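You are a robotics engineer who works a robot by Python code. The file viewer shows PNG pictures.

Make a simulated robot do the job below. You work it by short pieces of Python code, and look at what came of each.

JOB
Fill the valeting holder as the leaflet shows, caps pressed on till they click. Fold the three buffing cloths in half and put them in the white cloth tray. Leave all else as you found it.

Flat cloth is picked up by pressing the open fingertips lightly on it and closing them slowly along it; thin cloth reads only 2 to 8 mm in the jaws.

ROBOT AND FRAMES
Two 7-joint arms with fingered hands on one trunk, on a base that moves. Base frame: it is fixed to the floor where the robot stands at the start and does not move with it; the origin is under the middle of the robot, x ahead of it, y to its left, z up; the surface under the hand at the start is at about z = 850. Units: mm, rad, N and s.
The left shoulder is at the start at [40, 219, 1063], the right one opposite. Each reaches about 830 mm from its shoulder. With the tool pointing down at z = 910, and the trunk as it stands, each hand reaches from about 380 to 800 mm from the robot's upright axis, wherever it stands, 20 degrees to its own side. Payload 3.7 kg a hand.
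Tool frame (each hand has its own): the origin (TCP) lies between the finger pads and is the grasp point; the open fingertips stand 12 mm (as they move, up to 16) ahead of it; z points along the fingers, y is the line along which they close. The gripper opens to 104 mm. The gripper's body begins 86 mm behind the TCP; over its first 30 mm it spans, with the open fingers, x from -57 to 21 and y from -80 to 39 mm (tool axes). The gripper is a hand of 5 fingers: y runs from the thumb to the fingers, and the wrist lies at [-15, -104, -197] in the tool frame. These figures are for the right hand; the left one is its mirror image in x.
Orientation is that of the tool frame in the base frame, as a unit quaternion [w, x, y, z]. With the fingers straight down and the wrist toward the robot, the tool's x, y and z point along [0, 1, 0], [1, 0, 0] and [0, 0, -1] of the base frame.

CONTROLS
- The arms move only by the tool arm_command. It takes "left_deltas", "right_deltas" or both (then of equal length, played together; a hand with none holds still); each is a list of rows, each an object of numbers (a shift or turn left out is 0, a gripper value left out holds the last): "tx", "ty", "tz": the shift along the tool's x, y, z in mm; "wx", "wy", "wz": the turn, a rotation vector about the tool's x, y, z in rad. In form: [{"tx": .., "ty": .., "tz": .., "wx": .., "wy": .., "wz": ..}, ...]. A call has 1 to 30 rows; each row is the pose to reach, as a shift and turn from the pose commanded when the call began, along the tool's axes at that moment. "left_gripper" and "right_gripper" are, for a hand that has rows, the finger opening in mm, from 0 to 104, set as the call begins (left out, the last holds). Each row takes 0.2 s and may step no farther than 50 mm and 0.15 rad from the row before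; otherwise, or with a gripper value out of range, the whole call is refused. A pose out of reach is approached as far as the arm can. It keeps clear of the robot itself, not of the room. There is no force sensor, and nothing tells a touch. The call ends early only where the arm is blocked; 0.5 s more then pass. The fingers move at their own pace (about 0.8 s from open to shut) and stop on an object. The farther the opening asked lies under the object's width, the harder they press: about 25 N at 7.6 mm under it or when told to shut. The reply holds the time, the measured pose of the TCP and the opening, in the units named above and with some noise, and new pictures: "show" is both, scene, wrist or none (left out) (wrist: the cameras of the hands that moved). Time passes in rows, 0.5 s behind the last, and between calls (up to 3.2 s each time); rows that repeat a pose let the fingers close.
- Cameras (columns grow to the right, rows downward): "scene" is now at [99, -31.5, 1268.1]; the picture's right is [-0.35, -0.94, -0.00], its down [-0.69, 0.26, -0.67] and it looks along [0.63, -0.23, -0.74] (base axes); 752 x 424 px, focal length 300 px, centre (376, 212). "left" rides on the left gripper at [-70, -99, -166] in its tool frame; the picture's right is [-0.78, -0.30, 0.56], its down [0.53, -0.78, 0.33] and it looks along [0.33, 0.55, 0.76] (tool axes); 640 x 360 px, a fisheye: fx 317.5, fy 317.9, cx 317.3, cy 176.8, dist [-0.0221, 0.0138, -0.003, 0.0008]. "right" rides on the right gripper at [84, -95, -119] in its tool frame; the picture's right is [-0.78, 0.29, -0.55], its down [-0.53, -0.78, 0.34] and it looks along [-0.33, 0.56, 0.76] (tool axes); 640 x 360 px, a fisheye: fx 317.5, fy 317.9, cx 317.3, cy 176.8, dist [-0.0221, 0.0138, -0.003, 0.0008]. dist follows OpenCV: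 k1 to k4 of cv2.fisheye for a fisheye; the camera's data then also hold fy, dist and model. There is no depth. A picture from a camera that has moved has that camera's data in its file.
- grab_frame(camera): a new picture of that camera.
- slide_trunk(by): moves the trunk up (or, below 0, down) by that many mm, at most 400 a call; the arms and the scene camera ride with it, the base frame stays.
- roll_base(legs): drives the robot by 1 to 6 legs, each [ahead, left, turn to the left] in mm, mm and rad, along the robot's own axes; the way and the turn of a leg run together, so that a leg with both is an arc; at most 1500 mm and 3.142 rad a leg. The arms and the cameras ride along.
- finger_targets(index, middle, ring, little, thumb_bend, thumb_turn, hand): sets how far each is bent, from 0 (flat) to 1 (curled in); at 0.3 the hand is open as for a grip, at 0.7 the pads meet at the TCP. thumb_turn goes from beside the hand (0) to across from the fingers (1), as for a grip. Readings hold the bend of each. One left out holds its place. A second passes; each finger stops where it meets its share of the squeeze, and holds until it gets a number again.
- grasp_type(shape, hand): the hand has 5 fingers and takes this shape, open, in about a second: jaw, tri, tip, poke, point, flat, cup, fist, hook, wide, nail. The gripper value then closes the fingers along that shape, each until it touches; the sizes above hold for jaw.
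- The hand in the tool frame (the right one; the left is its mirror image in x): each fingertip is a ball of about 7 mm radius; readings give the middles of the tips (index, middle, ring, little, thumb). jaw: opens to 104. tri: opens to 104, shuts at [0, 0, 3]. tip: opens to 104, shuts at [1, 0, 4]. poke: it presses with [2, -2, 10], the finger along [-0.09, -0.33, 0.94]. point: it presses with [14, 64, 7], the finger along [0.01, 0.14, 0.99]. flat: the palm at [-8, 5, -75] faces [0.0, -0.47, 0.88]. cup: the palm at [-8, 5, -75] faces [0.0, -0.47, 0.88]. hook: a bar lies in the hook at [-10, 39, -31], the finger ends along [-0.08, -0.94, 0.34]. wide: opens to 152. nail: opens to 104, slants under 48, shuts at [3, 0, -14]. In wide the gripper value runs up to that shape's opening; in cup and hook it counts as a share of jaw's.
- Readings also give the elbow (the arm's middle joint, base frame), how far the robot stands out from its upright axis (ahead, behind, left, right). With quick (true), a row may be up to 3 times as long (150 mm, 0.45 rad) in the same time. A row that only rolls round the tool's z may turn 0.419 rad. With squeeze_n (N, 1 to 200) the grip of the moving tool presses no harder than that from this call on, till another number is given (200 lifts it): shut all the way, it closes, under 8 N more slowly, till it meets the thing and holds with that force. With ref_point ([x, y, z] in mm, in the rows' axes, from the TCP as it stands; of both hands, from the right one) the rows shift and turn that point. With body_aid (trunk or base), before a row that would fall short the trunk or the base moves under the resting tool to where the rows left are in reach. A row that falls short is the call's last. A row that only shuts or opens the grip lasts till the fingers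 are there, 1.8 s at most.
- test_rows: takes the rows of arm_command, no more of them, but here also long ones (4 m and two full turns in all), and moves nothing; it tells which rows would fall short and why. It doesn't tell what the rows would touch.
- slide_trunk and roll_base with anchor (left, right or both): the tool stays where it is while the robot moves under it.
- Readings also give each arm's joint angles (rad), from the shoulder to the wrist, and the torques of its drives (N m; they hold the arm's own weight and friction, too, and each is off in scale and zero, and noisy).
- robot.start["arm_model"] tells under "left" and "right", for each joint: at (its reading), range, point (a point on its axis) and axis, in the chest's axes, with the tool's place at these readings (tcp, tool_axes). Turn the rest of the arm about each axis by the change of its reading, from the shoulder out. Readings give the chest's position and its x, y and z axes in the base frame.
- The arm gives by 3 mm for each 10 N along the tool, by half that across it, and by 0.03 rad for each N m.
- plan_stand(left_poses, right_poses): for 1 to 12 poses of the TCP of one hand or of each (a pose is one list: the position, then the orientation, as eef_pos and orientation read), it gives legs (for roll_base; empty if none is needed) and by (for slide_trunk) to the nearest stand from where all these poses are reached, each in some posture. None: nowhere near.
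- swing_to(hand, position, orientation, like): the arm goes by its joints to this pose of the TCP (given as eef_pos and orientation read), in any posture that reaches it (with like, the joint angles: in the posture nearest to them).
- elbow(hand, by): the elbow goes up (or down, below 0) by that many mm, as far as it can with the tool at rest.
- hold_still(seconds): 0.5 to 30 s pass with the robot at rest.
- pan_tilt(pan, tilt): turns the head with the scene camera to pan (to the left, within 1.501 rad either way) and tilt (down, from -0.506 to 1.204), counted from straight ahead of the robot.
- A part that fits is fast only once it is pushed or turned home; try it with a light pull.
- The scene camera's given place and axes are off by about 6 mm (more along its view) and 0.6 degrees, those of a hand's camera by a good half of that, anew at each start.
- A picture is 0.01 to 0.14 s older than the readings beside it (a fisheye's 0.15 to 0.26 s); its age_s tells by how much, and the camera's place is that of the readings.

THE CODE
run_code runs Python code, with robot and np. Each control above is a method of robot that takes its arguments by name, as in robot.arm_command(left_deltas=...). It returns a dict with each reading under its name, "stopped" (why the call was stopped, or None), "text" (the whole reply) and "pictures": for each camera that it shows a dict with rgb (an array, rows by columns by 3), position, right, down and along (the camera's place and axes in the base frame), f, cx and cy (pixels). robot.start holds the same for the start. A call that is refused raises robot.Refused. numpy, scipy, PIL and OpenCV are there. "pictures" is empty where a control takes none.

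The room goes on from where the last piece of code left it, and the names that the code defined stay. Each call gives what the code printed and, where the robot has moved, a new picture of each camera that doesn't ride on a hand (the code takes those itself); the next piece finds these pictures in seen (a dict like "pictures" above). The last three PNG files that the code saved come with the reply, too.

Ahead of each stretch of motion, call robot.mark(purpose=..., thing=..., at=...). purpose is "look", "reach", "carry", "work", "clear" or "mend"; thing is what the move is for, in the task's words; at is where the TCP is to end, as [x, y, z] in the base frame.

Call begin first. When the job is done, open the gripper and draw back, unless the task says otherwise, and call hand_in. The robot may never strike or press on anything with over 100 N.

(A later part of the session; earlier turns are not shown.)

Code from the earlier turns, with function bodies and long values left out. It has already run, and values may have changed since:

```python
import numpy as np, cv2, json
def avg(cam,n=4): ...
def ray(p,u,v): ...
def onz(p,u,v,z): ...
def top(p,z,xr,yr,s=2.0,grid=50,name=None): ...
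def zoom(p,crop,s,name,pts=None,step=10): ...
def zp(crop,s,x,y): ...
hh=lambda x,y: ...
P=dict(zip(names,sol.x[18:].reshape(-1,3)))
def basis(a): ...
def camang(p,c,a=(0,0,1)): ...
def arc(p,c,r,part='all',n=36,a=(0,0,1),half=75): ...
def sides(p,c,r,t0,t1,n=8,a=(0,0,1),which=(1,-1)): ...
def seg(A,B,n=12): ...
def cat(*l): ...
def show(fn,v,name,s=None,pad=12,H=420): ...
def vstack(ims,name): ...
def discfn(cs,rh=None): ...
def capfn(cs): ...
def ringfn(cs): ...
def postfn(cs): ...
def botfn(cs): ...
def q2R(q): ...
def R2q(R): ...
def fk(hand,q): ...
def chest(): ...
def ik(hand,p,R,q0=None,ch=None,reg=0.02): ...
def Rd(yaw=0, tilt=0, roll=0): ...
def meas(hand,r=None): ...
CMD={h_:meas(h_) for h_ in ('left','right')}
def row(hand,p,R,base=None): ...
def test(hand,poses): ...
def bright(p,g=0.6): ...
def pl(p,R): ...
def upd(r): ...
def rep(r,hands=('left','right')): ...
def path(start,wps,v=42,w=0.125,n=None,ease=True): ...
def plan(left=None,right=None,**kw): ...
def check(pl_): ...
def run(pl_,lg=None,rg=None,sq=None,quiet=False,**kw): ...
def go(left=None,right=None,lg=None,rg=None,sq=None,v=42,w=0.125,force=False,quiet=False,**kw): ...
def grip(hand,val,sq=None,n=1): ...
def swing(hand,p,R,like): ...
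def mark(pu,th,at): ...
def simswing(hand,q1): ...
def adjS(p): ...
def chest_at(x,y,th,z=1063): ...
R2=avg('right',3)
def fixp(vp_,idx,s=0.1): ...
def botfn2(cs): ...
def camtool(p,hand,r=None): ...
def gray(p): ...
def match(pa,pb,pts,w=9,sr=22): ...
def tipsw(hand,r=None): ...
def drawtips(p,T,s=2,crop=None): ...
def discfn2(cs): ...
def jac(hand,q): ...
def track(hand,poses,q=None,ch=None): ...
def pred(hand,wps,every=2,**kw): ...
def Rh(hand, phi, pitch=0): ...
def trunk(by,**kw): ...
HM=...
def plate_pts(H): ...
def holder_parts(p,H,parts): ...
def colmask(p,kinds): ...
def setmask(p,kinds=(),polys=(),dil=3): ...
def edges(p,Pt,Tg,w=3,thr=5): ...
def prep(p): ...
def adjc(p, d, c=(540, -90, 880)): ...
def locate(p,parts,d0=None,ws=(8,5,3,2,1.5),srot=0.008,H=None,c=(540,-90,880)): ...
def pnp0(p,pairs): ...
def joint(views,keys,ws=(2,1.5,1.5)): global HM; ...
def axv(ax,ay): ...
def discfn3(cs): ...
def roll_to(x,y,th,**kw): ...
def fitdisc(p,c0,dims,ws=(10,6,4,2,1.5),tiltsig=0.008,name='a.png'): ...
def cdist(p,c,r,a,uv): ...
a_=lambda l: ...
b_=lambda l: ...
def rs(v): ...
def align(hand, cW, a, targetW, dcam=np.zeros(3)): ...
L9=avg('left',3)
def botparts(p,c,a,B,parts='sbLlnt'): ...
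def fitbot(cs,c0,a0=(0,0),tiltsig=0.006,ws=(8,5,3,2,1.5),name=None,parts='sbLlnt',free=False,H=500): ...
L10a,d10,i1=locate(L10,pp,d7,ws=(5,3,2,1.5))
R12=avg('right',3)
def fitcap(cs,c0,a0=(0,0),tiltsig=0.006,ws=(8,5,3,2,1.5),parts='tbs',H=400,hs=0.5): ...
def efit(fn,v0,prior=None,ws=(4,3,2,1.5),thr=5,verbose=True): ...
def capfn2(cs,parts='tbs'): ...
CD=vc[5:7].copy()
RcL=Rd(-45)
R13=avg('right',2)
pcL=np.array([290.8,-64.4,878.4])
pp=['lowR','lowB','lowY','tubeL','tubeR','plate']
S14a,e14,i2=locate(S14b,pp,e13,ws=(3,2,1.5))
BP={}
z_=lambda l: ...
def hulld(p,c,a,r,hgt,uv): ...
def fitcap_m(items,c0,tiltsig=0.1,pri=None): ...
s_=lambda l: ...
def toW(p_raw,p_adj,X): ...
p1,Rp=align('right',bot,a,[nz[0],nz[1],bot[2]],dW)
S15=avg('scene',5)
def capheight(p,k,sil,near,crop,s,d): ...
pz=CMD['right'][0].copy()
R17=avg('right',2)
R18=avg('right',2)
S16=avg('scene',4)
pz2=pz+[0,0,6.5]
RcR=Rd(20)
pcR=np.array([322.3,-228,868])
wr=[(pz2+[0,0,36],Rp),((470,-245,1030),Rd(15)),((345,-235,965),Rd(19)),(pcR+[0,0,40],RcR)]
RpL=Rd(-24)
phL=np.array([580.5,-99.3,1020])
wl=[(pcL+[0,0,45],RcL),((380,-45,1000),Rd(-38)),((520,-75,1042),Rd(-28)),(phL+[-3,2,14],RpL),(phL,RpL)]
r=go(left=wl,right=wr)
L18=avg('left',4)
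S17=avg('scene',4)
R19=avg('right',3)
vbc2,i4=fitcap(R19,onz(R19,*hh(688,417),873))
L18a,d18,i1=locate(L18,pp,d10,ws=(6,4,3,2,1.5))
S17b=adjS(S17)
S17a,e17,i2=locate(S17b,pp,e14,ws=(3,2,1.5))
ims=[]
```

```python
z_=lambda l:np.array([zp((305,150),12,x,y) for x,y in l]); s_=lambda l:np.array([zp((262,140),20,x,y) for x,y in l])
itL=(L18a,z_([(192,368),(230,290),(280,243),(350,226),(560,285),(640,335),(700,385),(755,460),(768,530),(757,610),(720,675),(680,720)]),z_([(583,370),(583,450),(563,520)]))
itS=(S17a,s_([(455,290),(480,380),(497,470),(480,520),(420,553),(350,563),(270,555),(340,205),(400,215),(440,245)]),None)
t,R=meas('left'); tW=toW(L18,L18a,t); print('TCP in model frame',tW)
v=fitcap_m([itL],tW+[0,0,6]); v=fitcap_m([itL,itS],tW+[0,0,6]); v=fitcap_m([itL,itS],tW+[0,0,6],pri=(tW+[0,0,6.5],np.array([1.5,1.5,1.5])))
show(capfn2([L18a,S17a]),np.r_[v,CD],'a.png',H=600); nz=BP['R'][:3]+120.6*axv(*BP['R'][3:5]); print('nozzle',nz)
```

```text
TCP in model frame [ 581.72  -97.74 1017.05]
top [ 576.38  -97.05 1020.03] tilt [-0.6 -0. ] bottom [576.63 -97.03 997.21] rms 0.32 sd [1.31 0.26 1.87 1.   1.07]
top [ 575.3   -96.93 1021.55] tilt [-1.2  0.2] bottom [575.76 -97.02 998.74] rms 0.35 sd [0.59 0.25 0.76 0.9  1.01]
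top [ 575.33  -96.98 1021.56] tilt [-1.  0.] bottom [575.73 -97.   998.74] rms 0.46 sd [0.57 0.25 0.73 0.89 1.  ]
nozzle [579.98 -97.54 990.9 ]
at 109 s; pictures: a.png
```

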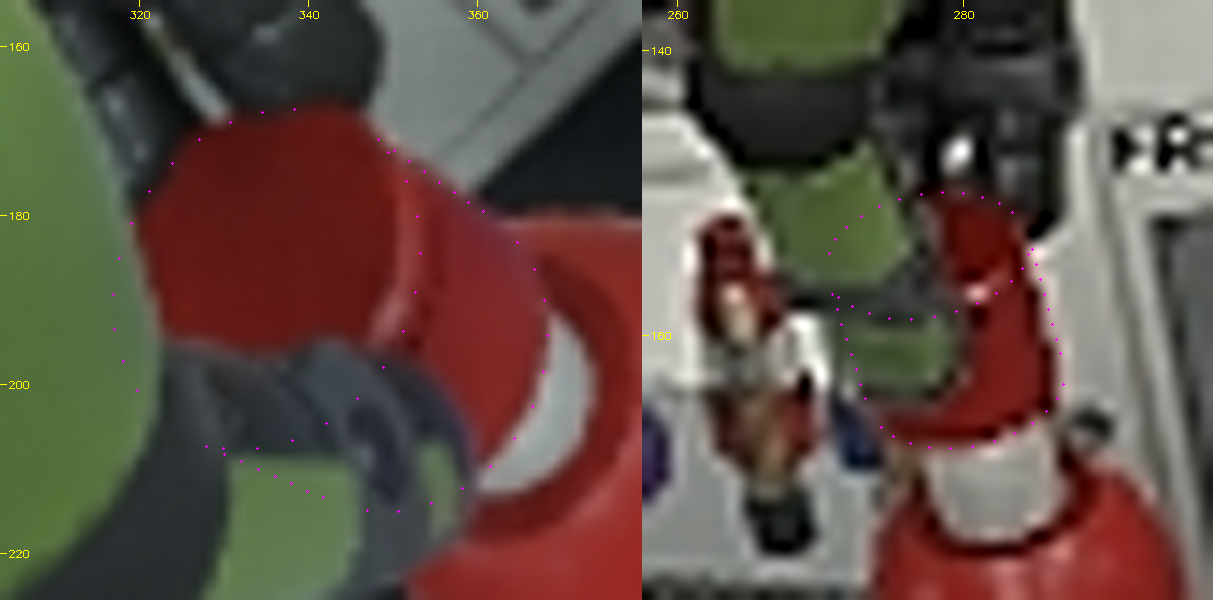

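```python
vred=v.copy()
for p in (L18a,S17a): p['mask']=None
f=capfn2([L18a,S17a],'ts'); vy=efit(f,[*BP['Y'][:2],998,0,0,*CD],prior=lambda v:np.r_[v[3:5]/0.005,(v[5:]-CD)/.02],ws=(3,2,1.5)); print(vy,'top above foot',vy[2]-BP['Y'][2])
vstack([np.hstack([show(f,vy,None,H=400),zoom(R19,(460,0,540,60),6.667,None)[:400]])],'a.png')
```

```text
n 77 / 80 inl 69 med px 0.31
[ 558.01 -224.05  998.01   -0.      0.     13.21   22.82] top above foot 128.38592283456262
at 109 s; pictures: a.png
```

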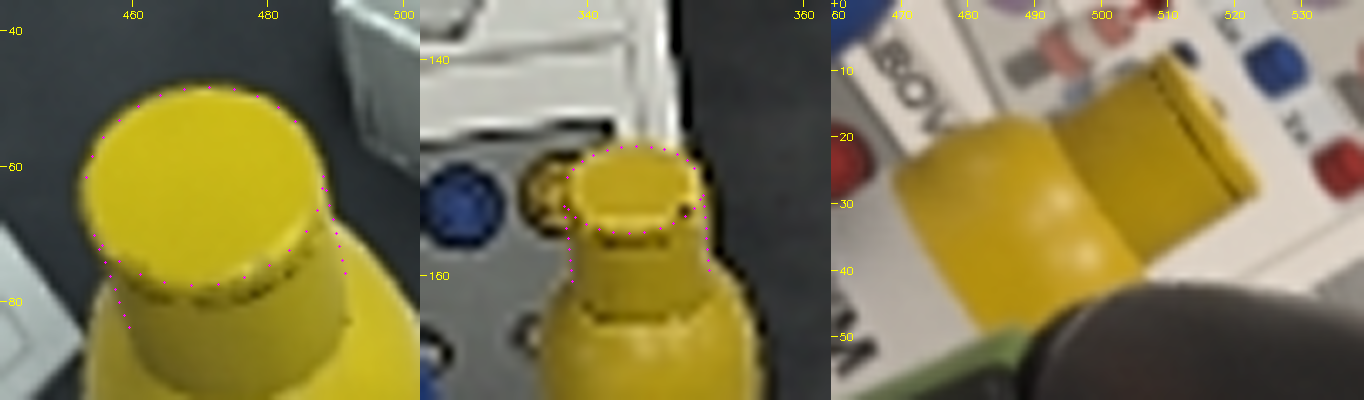

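```python
v=vred; a=axv(*v[3:5]); bot=v[:3]-CD[1]*a; t,R=meas('left'); dW=tW-CMD['left'][0]
p1,RpL=align('left',bot,a,[nz[0]-0.1,nz[1],bot[2]],dW); print(p1-CMD['left'][0])
pcR=np.array([319.4,-226.2,868.5])
mark('work','red cap',p1-[0,0,23])
r=go(left=[(p1+[0,0,-4],RpL),(p1+[0,0,-22],RpL)],right=[(pcR,RcR)],v=7); print(r['left_fingertips'])
L19=avg('left',2); R20=avg('right',2); vstack([np.hstack([zoom(L19,(305,150,425,250),6,None),drawtips(R20,tipsw('right'),3,(300,100,500,300))])],'a.png')
```

```text
[ 4.46 -0.55 -0.11]
t=111.4 stop=None
 left [585.8, -100.0, 999.9] err [0.8, -0.1, 2.0] rot [-0.1, -0.2, 0.0] grip 20.2 q [1.61, 0.23, -1.52, 1.26, 1.16, -1.17, 0.79]
 right [319.4, -226.3, 868.5] err [0.0, -0.1, 0.0] rot [0.3, -0.2, -0.0] grip 46.6 q [0.45, 1.01, -0.74, 2.43, 0.68, -1.3, 0.68] chest z 1161.7
[[-8.8, 15.8, 4.3], [8.2, 17.4, 2.7], [24.9, -4.4, -66.3], [36.6, -5.0, -70.2], [-0.8, -18.2, 1.6]]
at 111 s; pictures: scene, a.png
```

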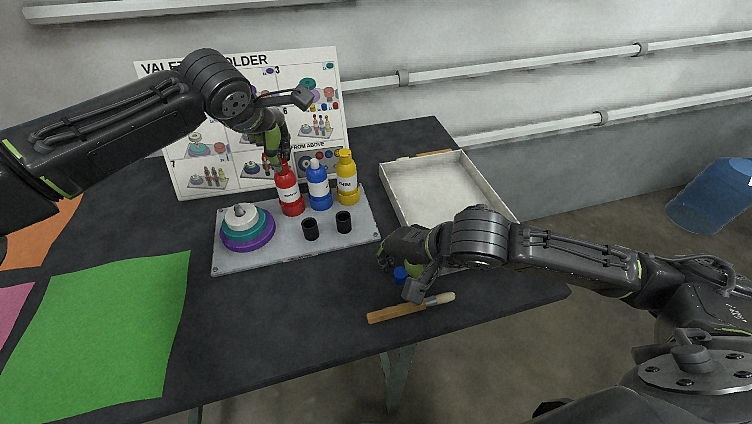

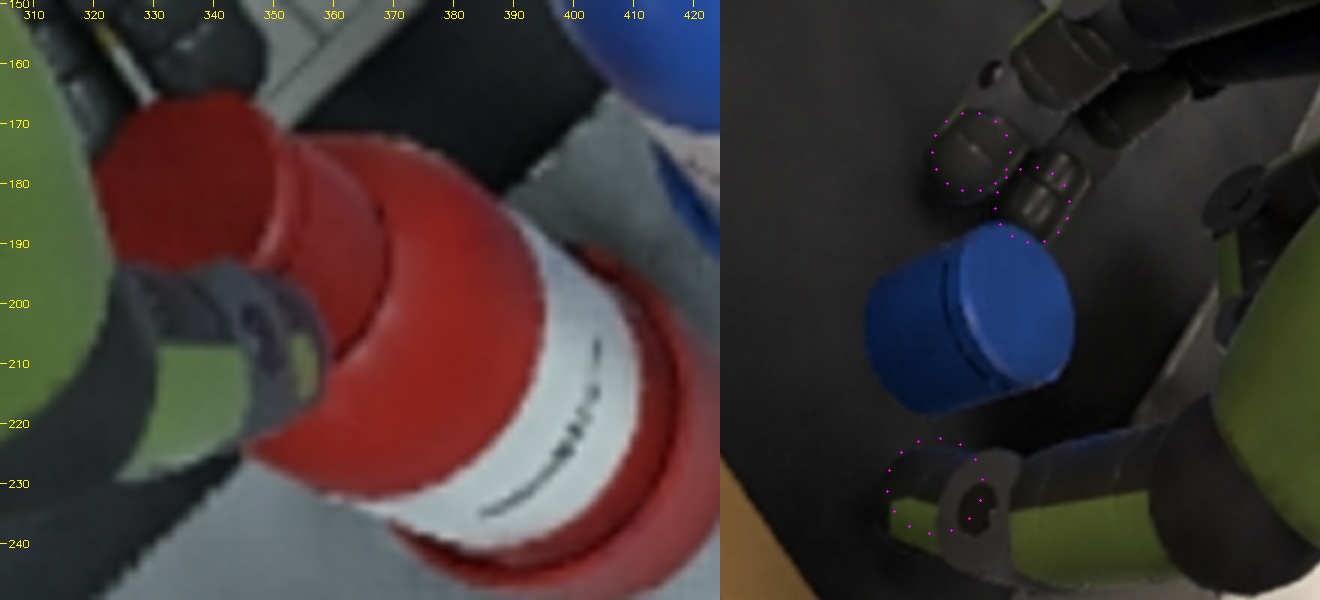

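```python
pz=CMD['left'][0].copy()
r=run({'left':[(pz+[0,0,d],RpL) for d in (-3,-6,-9,-9)],'right':[CMD['right']]*4},lg=8,rg=8,sq=30); print(r['left_fingertips'])
L20=avg('left',2); S18=avg('scene',3); zs=r['left_eef_pos'][2]
r=run({'left':[(pz+[0,0,d],RpL) for d in (-3,3,7)]}); print(r['left_fingertips'],r['right_fingertips'],r['right_grip_width'])
L21=avg('left',2); S19=avg('scene',3)
vstack([np.hstack([zoom(L20,(305,150,435,260),5,None),zoom(L21,(305,150,435,260),5,None)]),np.hstack([zoom(S18,(260,145,330,225),7,None),zoom(S19,(260,145,330,225),7,None)])],'a.png')
```

```text
t=113.3 stop=None
 left [586.0, -100.3, 997.8] err [1.0, -0.4, 8.9] rot [-0.4, -0.6, 0.0] grip 20.1 q [1.61, 0.23, -1.51, 1.26, 1.15, -1.16, 0.8]
 right [319.9, -225.5, 868.7] err [0.5, 0.7, 0.2] rot [0.3, -0.2, -0.0] grip 16.9 q [0.45, 1.0, -0.74, 2.43, 0.68, -1.3, 0.68] chest z 1161.8
[[-9.5, 14.9, 2.8], [8.2, 16.2, 2.7], [24.9, -4.4, -66.3], [36.6, -5.0, -70.2], [0.5, -18.4, 2.1]]
t=115.2 stop=None
 left [585.7, -99.4, 1004.9] err [0.7, 0.5, 0.0] rot [-0.1, -0.1, 0.0] grip 19.8 q [1.62, 0.23, -1.5, 1.26, 1.16, -1.18, 0.79] chest z 1161.7
[[-7.4, 15.0, 3.4], [9.4, 16.2, 3.1], [24.9, -4.4, -66.3], [36.6, -5.0, -70.2], [-0.1, -17.9, 1.8]] [[10.2, 15.7, 3.8], [-8.5, 16.9, 3.9], [-25.2, -4.1, -65.8], [-37.0, -5.5, -71.0], [0.7, -18.1, 3.4]] 16.9
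at 115 s; pictures: scene, a.png
```

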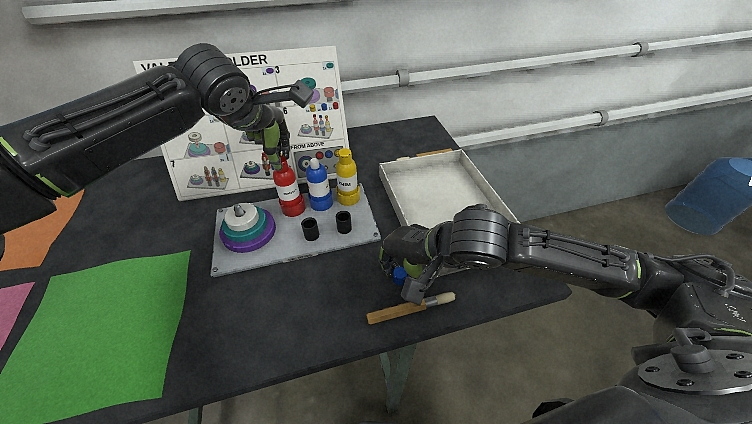

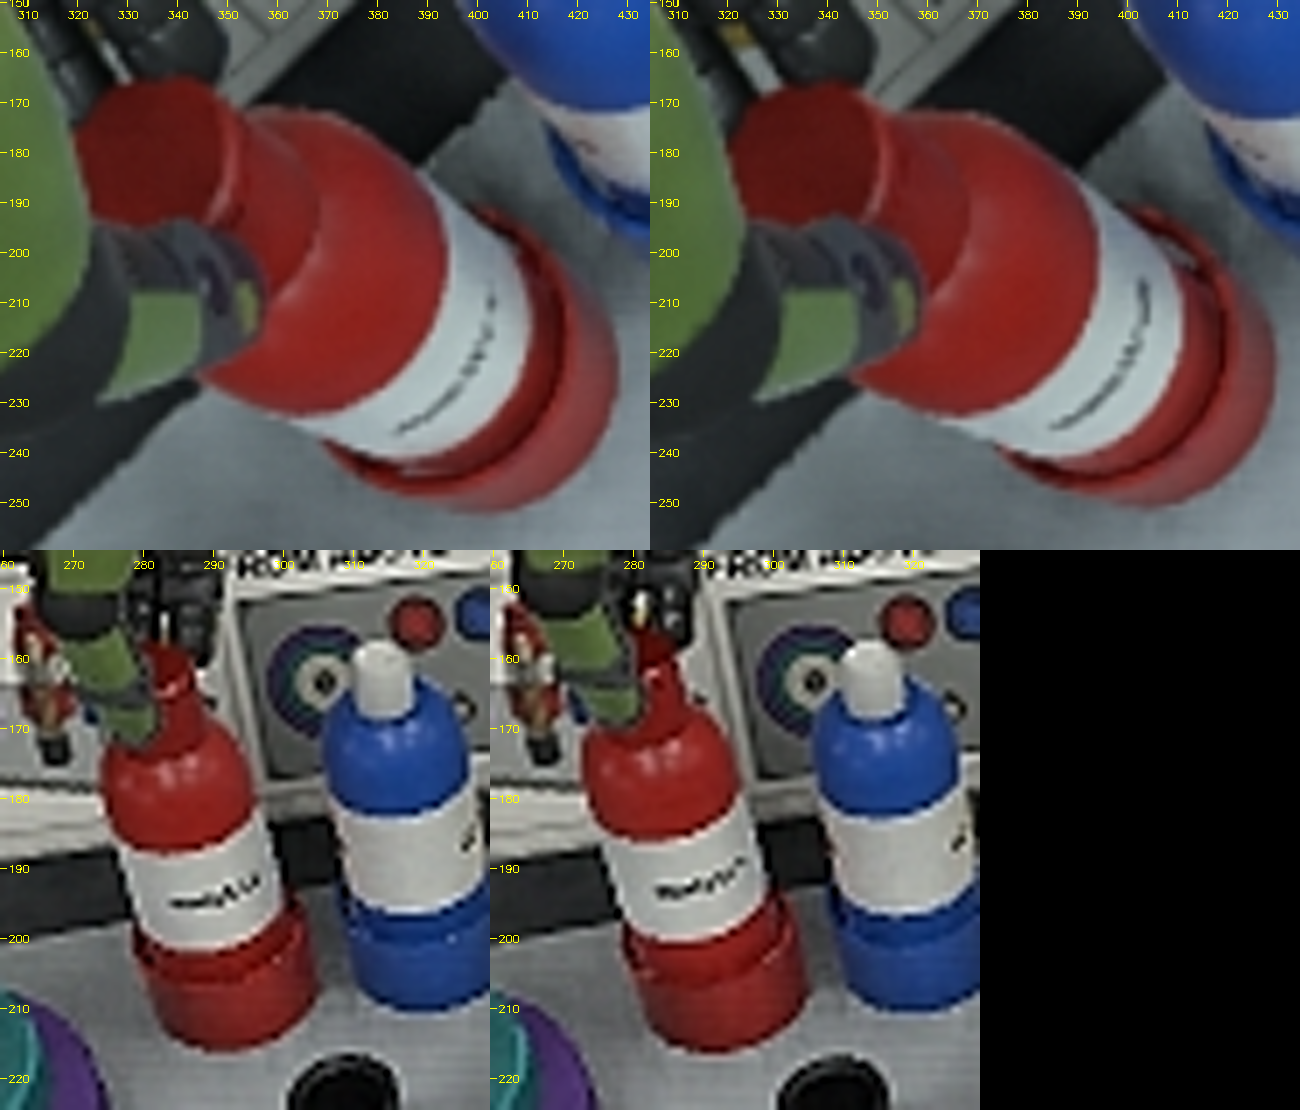

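```python
pz2=pz+[0,0,2.3]
r=run({'left':[(pz2,RpL)]*2})
mark('clear','red cap',(430,70,1040))
r=grip('left',46)
wl=[(pz2+[0,0,36],RpL),((520,-10,1050),Rd(-20)),((430,70,1040),Rd(-18))]
Rp=Rd(12); ph=np.array([573,-151.5,1010])
wr=[(pcR+[0,0,45],RcR),((385,-235,1000),Rd(18)),((515,-190,1042),Rd(14)),(ph+[-4,-3,16],Rp),(ph,Rp)]
mark('carry','blue cap',ph-[0,0,20])
r=go(left=wl,right=wr); print(r['right_fingertips'])
R21=avg('right',4); S20=avg('scene',4); vstack([drawtips(R21,tipsw('right'))],'a.png'); zoom(R21,(310,110,430,210),11,'b.png'); zoom(S20,(295,135,335,175),20,'c.png')
```

```text
t=115.7 stop=None
 left [585.6, -99.2, 1000.4] err [0.6, 0.7, 0.2] rot [-0.1, -0.1, 0.0] grip 19.8 q [1.61, 0.23, -1.5, 1.27, 1.15, -1.18, 0.79] chest z 1161.7
t=117.2 stop=None
 left [585.9, -99.3, 1001.2] err [0.9, 0.6, 1.0] rot [-0.1, -0.1, 0.0] grip 47.0 q [1.61, 0.23, -1.5, 1.26, 1.16, -1.18, 0.79] chest z 1161.7
t=120.7 stop=None
 left [430.9, 70.2, 1039.8] err [0.9, 0.2, -0.2] rot [-0.2, -0.1, -0.3] grip 47.0 q [1.7, 0.88, -1.44, 2.21, 1.19, -1.42, 1.14]
 right [573.3, -150.9, 1010.4] err [0.3, 0.6, 0.4] rot [-0.1, 0.1, 0.3] grip 17.1 q [1.22, 0.33, -0.86, 1.46, 0.78, -1.53, 0.49] chest z 1163.4
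[[10.2, 15.7, 3.8], [-8.4, 16.6, 3.6], [-25.2, -4.1, -65.8], [-37.0, -5.5, -71.0], [0.9, -16.8, 3.1]]
at 121 s; pictures: scene, a.png, b.png, c.png
```

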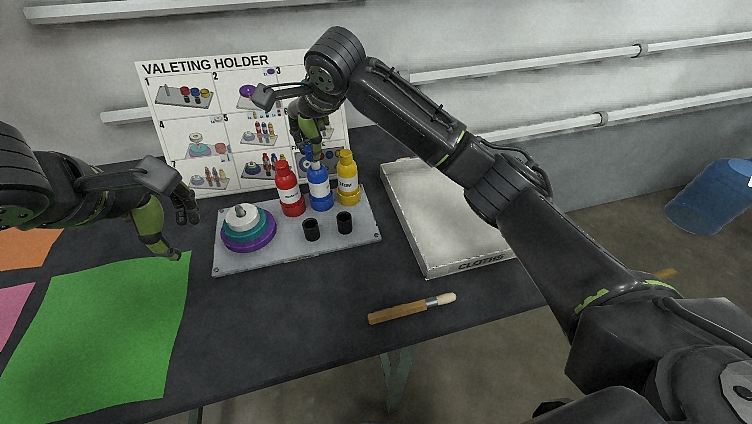

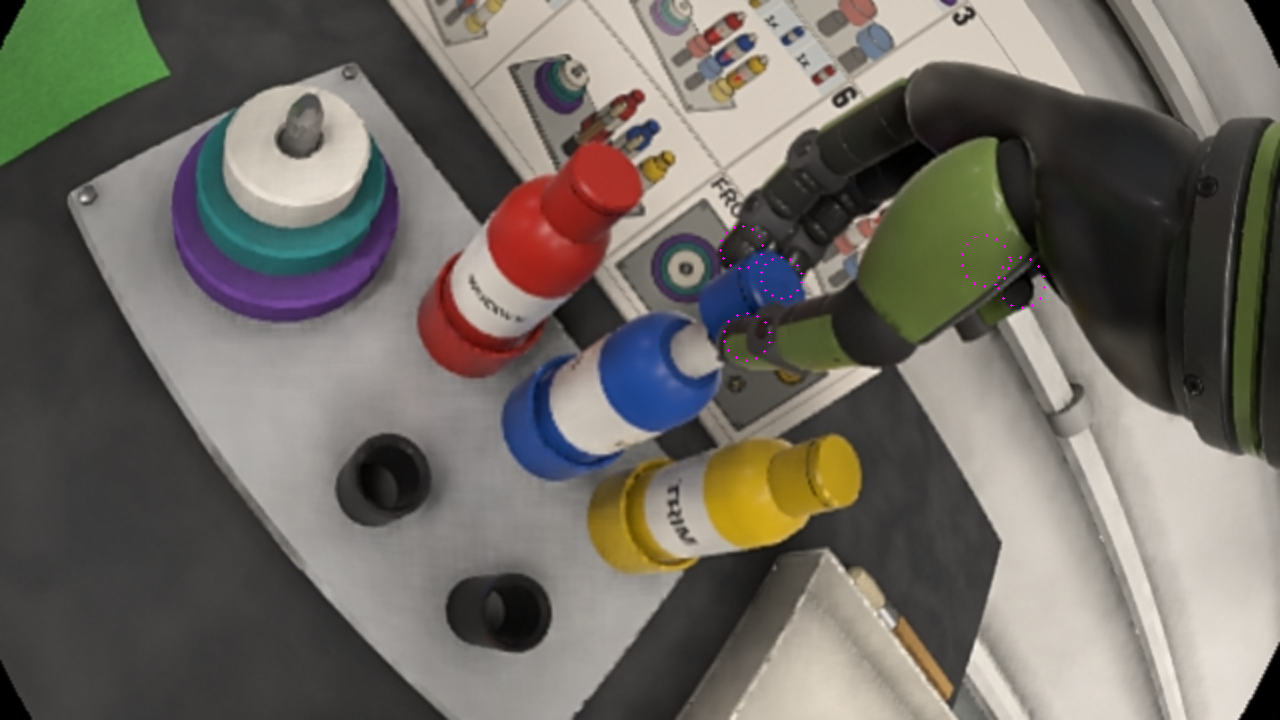

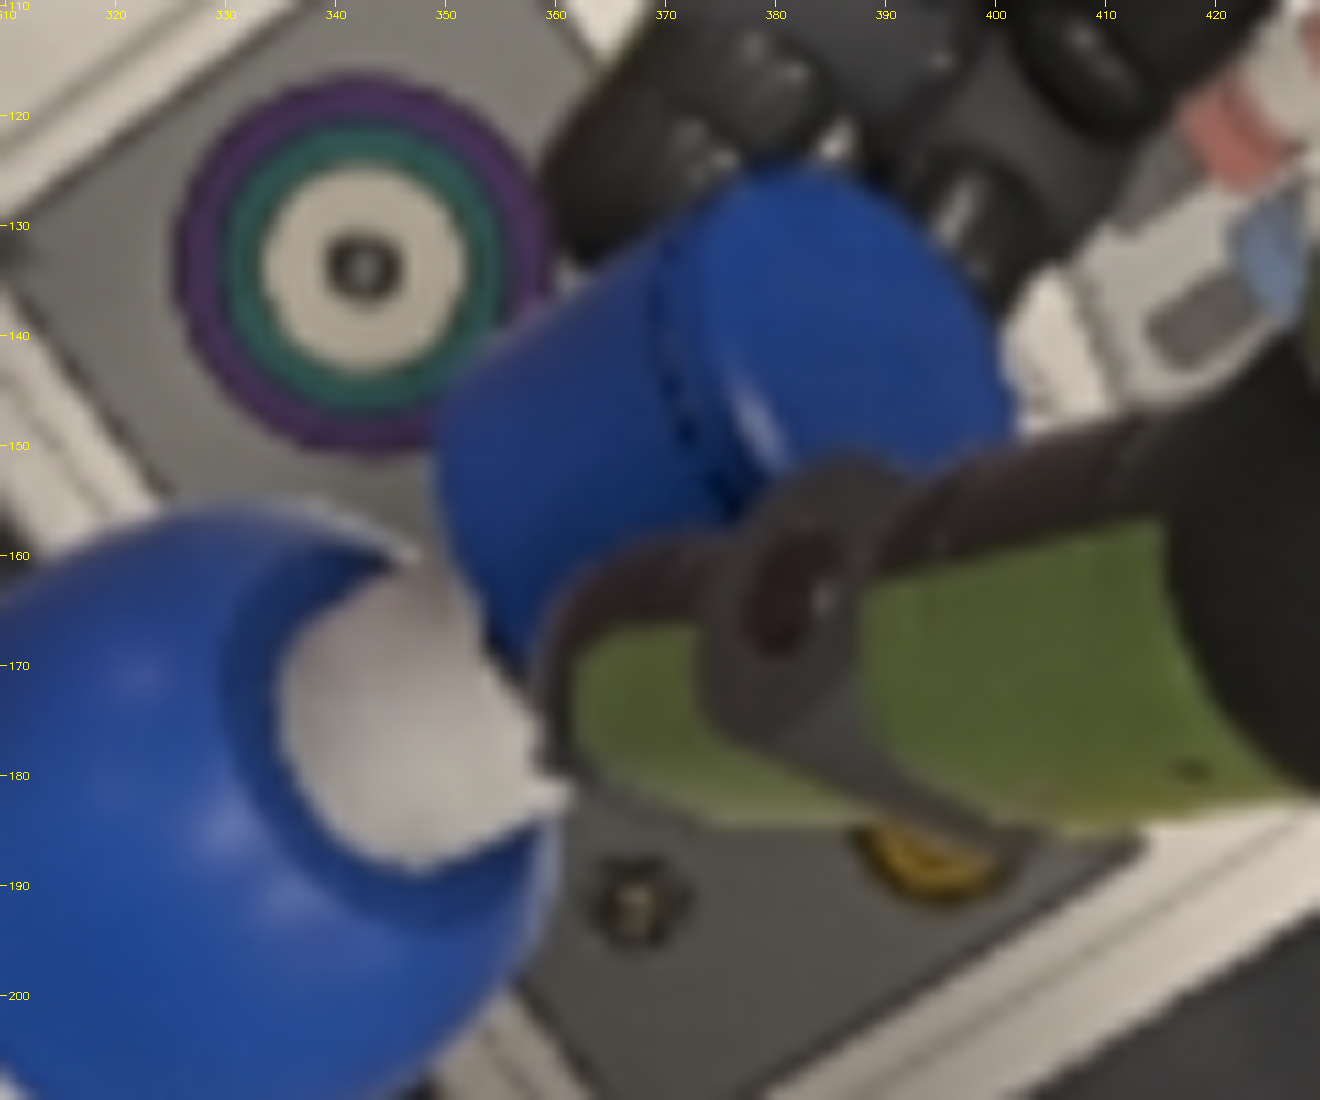

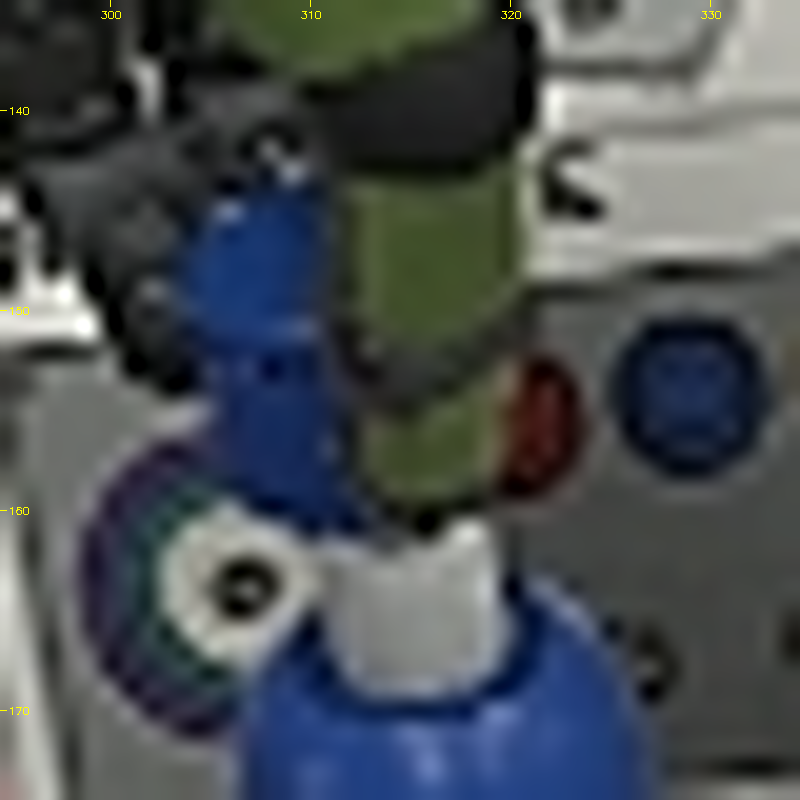

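```python
setmask(R21,('thumb','teal','purple'),[np.array([(445,275),(560,140),(650,160),(530,345)])/2,np.array([(548,380),(640,300),(1280,0),(1280,450),(720,400),(600,465)])/2,np.array([(640,470),(850,425),(865,500),(670,565)])/2],dil=2)
d0=pnp0(R21,[(P['scrBL'],hh(350,72)),(P['scrFL'],hh(87,195)),(np.r_[HM['tubeL'],905.7],hh(393,473)),(np.r_[HM['tubeR'],905.7],hh(516,612))])
R21a,dr21,i1=locate(R21,pp,d0,ws=(4,3,2,1.5))
S20b=adjS(S20); setmask(S20b,('thumb','teal','purple'),[[(275,170),(296,170),(300,200),(279,202)],[(306,165),(326,165),(328,195),(308,195)],[(335,160),(355,160),(356,190),(337,190)]],dil=1)
S20a,e20,i2=locate(S20b,pp,e14,ws=(3,2,1.5))
R21a['mask']=None; S20a['mask']=None
v,im=fitbot([R21a,S20a],[*HM['ringB'],869.5],ws=(3,2,1.5),parts='uLln',tiltsig=0.003,H=400); BP['B']=v; nz=v[:3]+120.6*axv(*v[3:5])
z_=lambda l:np.array([zp((310,110),11,x,y) for x,y in l]); s_=lambda l:np.array([zp((295,135),20,x,y) for x,y in l])
itR=(R21a,z_([(730,183),(790,163),(860,183),(930,245),(985,320),(1015,410),(650,238),(560,295),(470,360),(438,420),(438,500),(462,580),(490,630)]),z_([(698,250),(700,320),(722,400),(760,470)]))
itS=(S20a,s_([(185,260),(215,215),(270,190),(200,370),(222,470),(265,515),(340,538)]),None)
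t,R=meas('right'); tW=toW(R21,R21a,t); print('TCP in model frame',tW)
v=fitcap_m([itR],tW+[0,0,4]); v=fitcap_m([itR,itS],tW+[0,0,4]); v=fitcap_m([itR,itS],tW+[0,0,4],pri=(tW+[0,0,4.5],np.array([2.5,2.5,1.0])))
vstack([im,show(capfn2([R21a,S20a]),np.r_[v,CD],None,H=500)],'a.png'); print('nozzle',nz)
```

```text
n 186 / 208 inl 160 med px 0.27
  cam corr [-0.1 -6.   3.9] [-0.19  0.26 -0.94]
  n 189 / 208 inl 181 med px 0.20
  cam corr [-1.6  0.3  1.7] [ 0.25 -0.04 -0.01]
  n 127 / 128 inl 124 med px 0.16
[ 569.09 -160.94  870.12   -0.     -0.  ] tilt [-0.2 -0.1]
TCP in model frame [ 572.76 -157.02 1014.38]
top [ 570.14 -156.84 1022.51] tilt [ 1.3 -0.4] bottom [ 569.63 -156.67  999.7 ] rms 0.16 sd [1.03 0.35 0.83 0.7  0.65]
top [ 570.67 -157.04 1022.08] tilt [ 1.2 -0.4] bottom [ 570.19 -156.9   999.26] rms 0.32 sd [1.05 0.36 0.84 0.7  0.64]
top [ 571.91 -157.43 1021.09] tilt [ 1.  -0.5] bottom [ 571.51 -157.23  998.27] rms 0.35 sd [1.05 0.36 0.82 0.72 0.64]
nozzle [ 568.69 -161.06  990.72]
at 121 s; pictures: a.png
```

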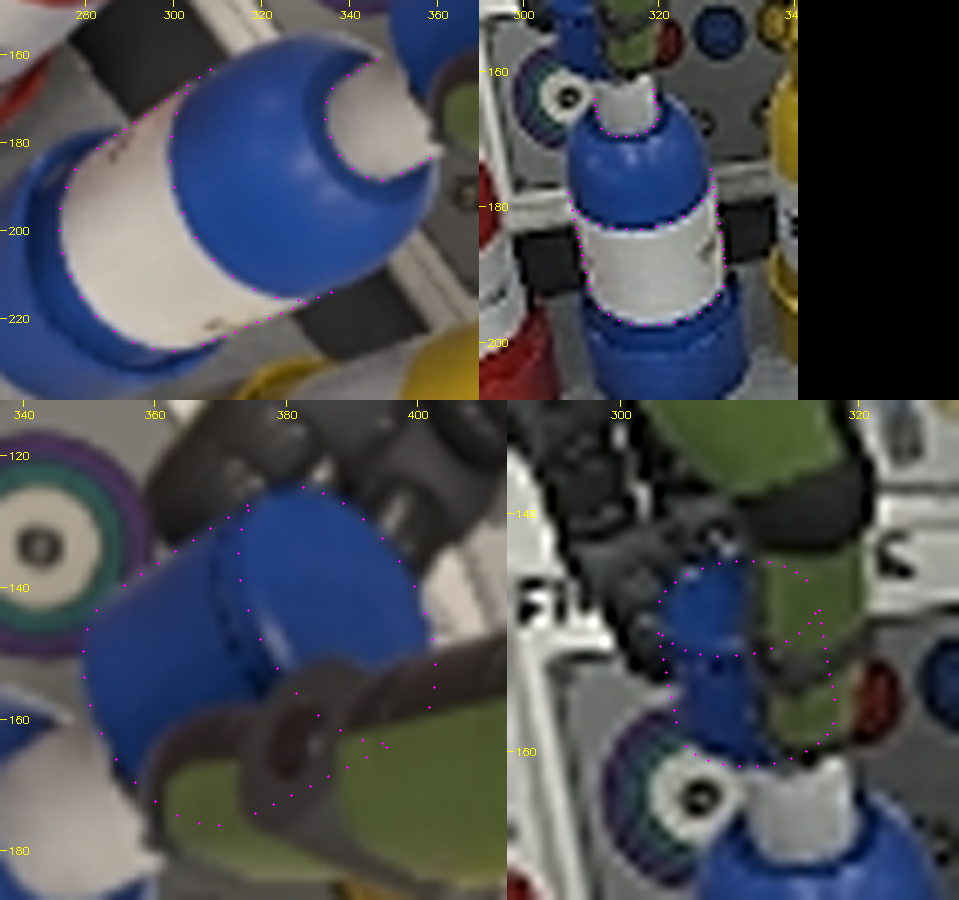

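```python
a=axv(*v[3:5]); bot=v[:3]-CD[1]*a-[0.3,-0.1,0]; dW=tW-CMD['right'][0]
p1,Rp=align('right',bot,a,[nz[0],nz[1],bot[2]],dW); print(p1-CMD['right'][0])
mark('work','blue cap',p1-[0,0,21])
r=go(right=[(p1+[0,0,-3],Rp),(p1+[0,0,-21],Rp)],v=6.5); print(r['right_fingertips'])
R22=avg('right',2); zoom(R22,(290,110,430,230),7,'a.png')
```

```text
[-2.8  -3.79  0.02]
t=122.0 stop=None
 right [570.6, -154.5, 989.3] err [0.4, 0.8, 0.3] rot [-0.2, 0.2, 0.3] grip 16.7 q [1.19, 0.36, -0.89, 1.5, 0.77, -1.48, 0.51] chest z 1162.2
[[9.7, 15.3, 3.4], [-9.4, 16.0, 3.8], [-25.2, -4.1, -65.8], [-37.0, -5.5, -71.0], [-1.1, -17.6, 3.1]]
at 122 s; pictures: scene, a.png
```

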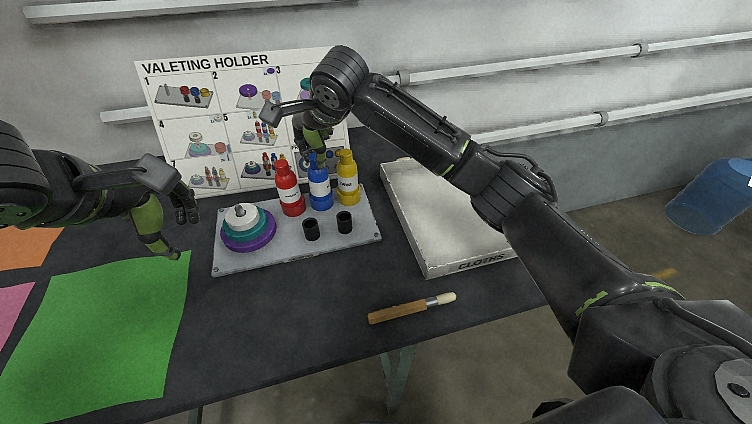

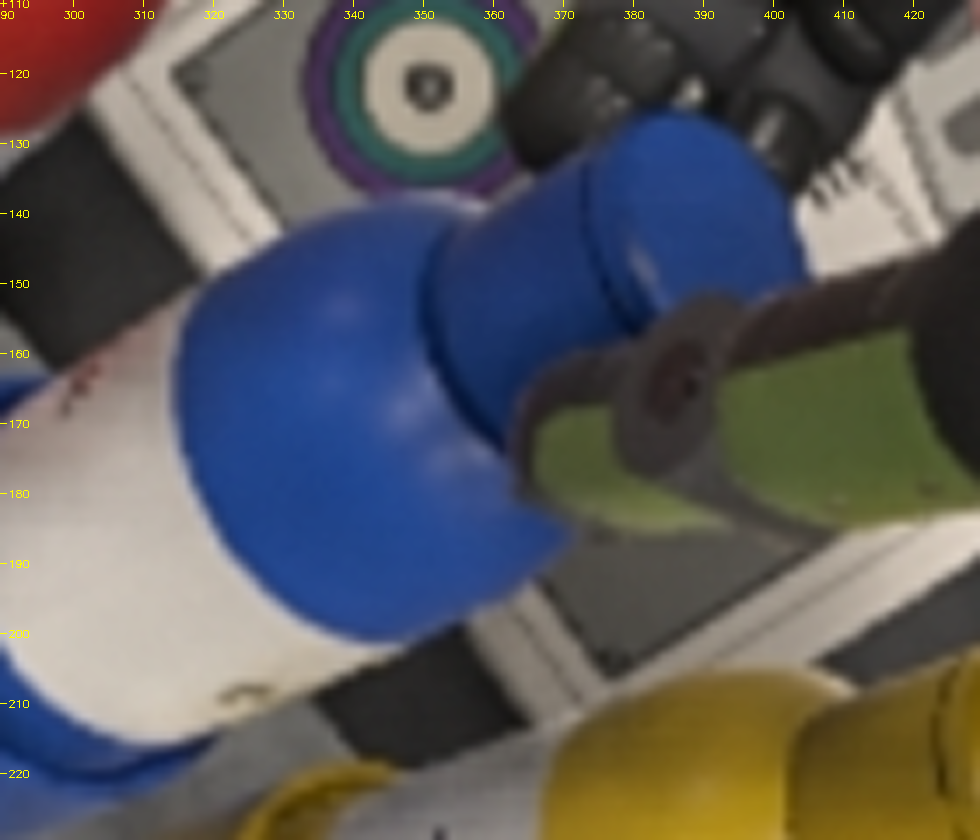

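```python
pz=CMD['right'][0].copy()
r=run({'right':[(pz+[0,0,d],Rp) for d in (-4,-8,-12.5,-12.5)]}); print(r['right_fingertips'])
R23=avg('right',2); S21=avg('scene',3); zs=r['right_eef_pos'][2]
r=run({'right':[(np.r_[pz[:2],zs+d],Rp) for d in (-3,3,7)]}); print(r['right_fingertips'])
R24=avg('right',2); S22=avg('scene',3)
vstack([np.hstack([zoom(R23,(260,110,430,250),4,None),zoom(R24,(260,110,430,250),4,None)]),np.hstack([zoom(S21,(290,140,360,220),7,None),zoom(S22,(290,140,360,220),7,None)])],'a.png')
```

```text
t=122.9 stop=None
 right [570.4, -152.8, 986.6] err [0.2, 2.5, 10.1] rot [0.1, -0.6, 0.3] grip 17.1 q [1.18, 0.36, -0.89, 1.5, 0.76, -1.46, 0.51] chest z 1162.2
[[9.7, 15.3, 3.4], [-8.7, 16.9, 3.5], [-25.2, -4.1, -65.8], [-37.0, -5.5, -71.0], [0.4, -17.5, 2.4]]
t=123.9 stop=None
 right [570.6, -154.5, 993.8] err [0.4, 0.8, 0.2] rot [-0.2, 0.2, 0.3] grip 16.8 q [1.19, 0.36, -0.88, 1.5, 0.77, -1.49, 0.51] chest z 1162.1
[[9.7, 15.3, 3.4], [-8.7, 16.9, 3.5], [-25.2, -4.1, -65.8], [-37.0, -5.5, -71.0], [0.4, -17.5, 2.4]]
at 124 s; pictures: scene, a.png
```

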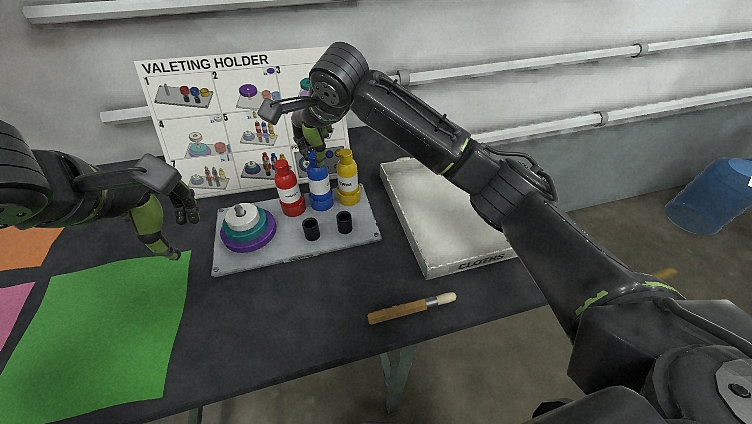

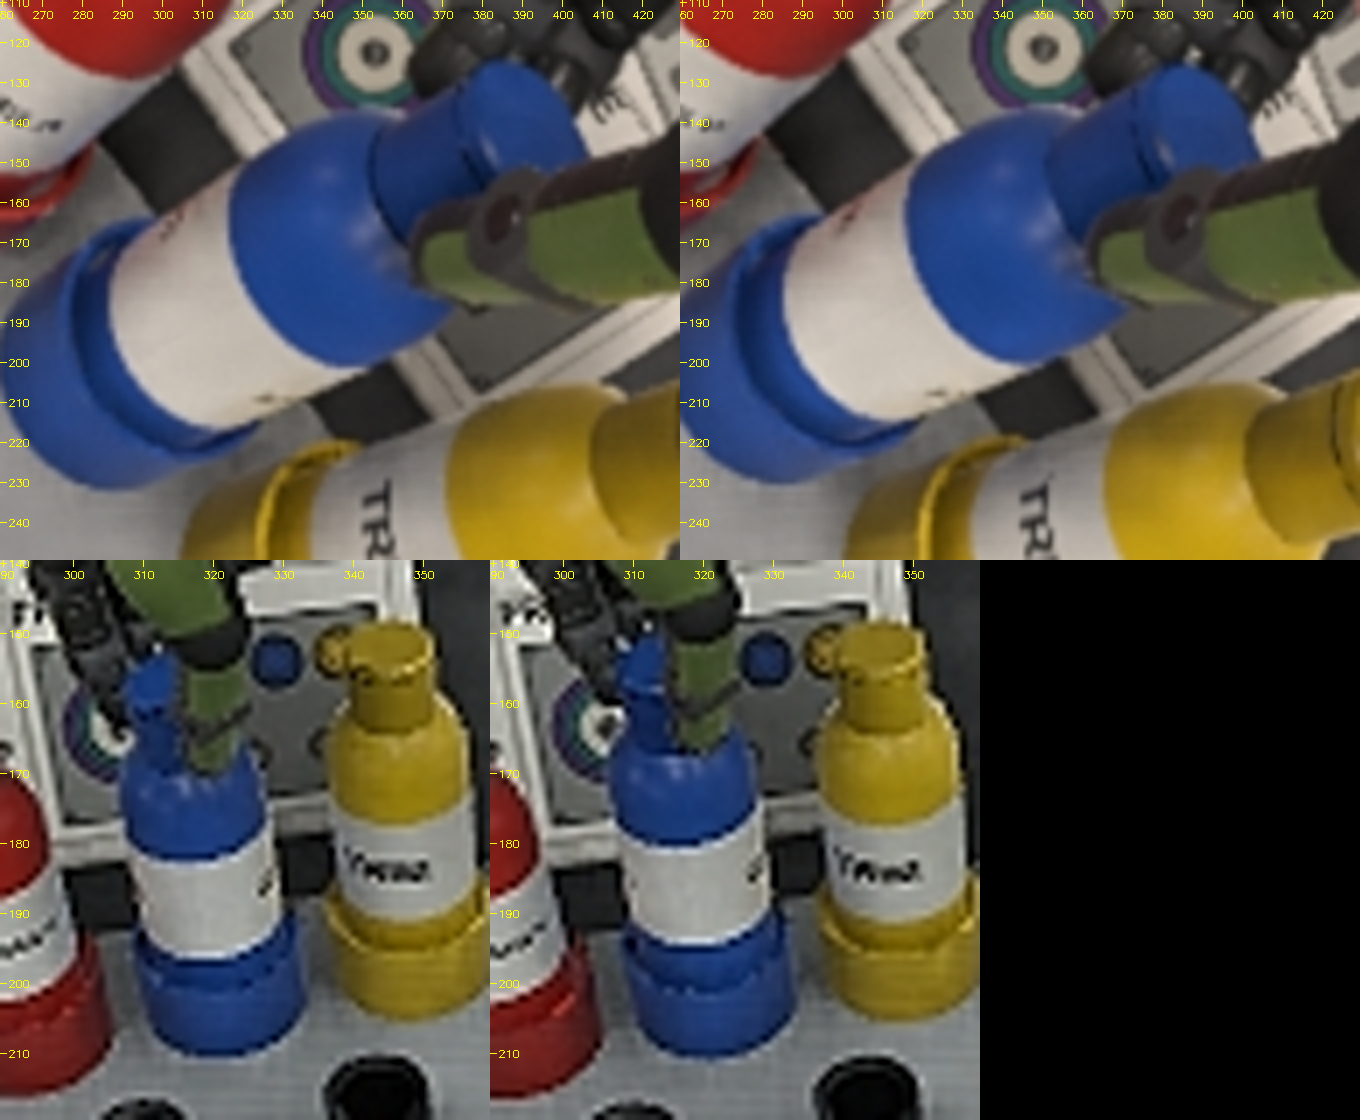

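```python
pz2=np.r_[pz[:2],zs+2.2]
r=run({'right':[(pz2,Rp)]*2})
mark('clear','blue cap',pz2+[0,0,40])
r=grip('right',46)
# thumb geometry in the tool frame from earlier close pictures
def intool(p,t,R,uv,x):
    o_=R.T@(p['position']-t); d=R.T@ray(p,*uv); return (o_+d*(x-o_[0])/d[0]).round(1)
t=np.array([221.8,-445.8,866.7]); R=Rd(68)
print('open 46: IP hub',intool(R13,t,R,hh(845,605),8),'MCP ball',intool(R13,t,R,hh(1068,592),0),'back IP',intool(R13,t,R,hh(850,660),0),'back mid',intool(R13,t,R,hh(1000,666),0),'back ball',intool(R13,t,R,hh(1075,681),0),'back tip',intool(R13,t,R,hh(770,622),0))
t=np.array([224.9,-450.0,907.8])
print('open 74: IP hub',intool(R12,t,R,hh(850,632),8),'MCP ball',intool(R12,t,R,hh(1080,580),0),'back IP',intool(R12,t,R,hh(870,688),0),'back mid',intool(R12,t,R,hh(1020,668),0),'back ball',intool(R12,t,R,hh(1100,658),0),'back tip',intool(R12,t,R,hh(770,668),0))
print('index PIP',intool(R12,t,R,hh(928,152),15),'DIP',intool(R12,t,R,hh(845,208),15),'MCP',intool(R12,t,R,hh(1130,120),8))
top(R19,862,(225,300),(-310,-120),s=6,grid=10,name='a.png')
top(R2,862,(570,660),(-580,-360),s=6,grid=10,name='b.png')
top(L9,869,(225,300),(-320,-120),s=6,grid=10,name='c.png')
```

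```text
t=124.4 stop=None
 right [570.7, -154.4, 988.6] err [0.5, 0.9, -0.2] rot [-0.2, 0.2, 0.3] grip 16.8 q [1.18, 0.36, -0.89, 1.5, 0.77, -1.48, 0.51] chest z 1162.1
t=125.9 stop=None
 right [570.7, -154.6, 988.9] err [0.5, 0.7, 0.1] rot [-0.2, 0.2, 0.3] grip 45.5 q [1.18, 0.36, -0.89, 1.5, 0.76, -1.48, 0.51] chest z 1162.2
open 46: IP hub [  8.  -41.7 -15.1] MCP ball [  0.  -42.2 -47.8] back IP [  0.  -48.3 -11.5] back mid [  0.  -51.1 -38.2] back ball [  0.  -54.3 -49.3] back tip [  0.  -40.3   9. ]
open 74: IP hub [  8.  -49.6 -15.9] MCP ball [ -0.  -44.3 -48.8] back IP [  0.  -56.6 -15.5] back mid [ -0.  -55.1 -40.4] back ball [  0.  -55.3 -51.8] back tip [  0.  -52.9   7.5]
index PIP [ 15.   47.1 -33.5] DIP [15.  46.7 -8.2] MCP [  8.   28.8 -76.5]
at 126 s; pictures: scene, a.png, b.png, c.png
```

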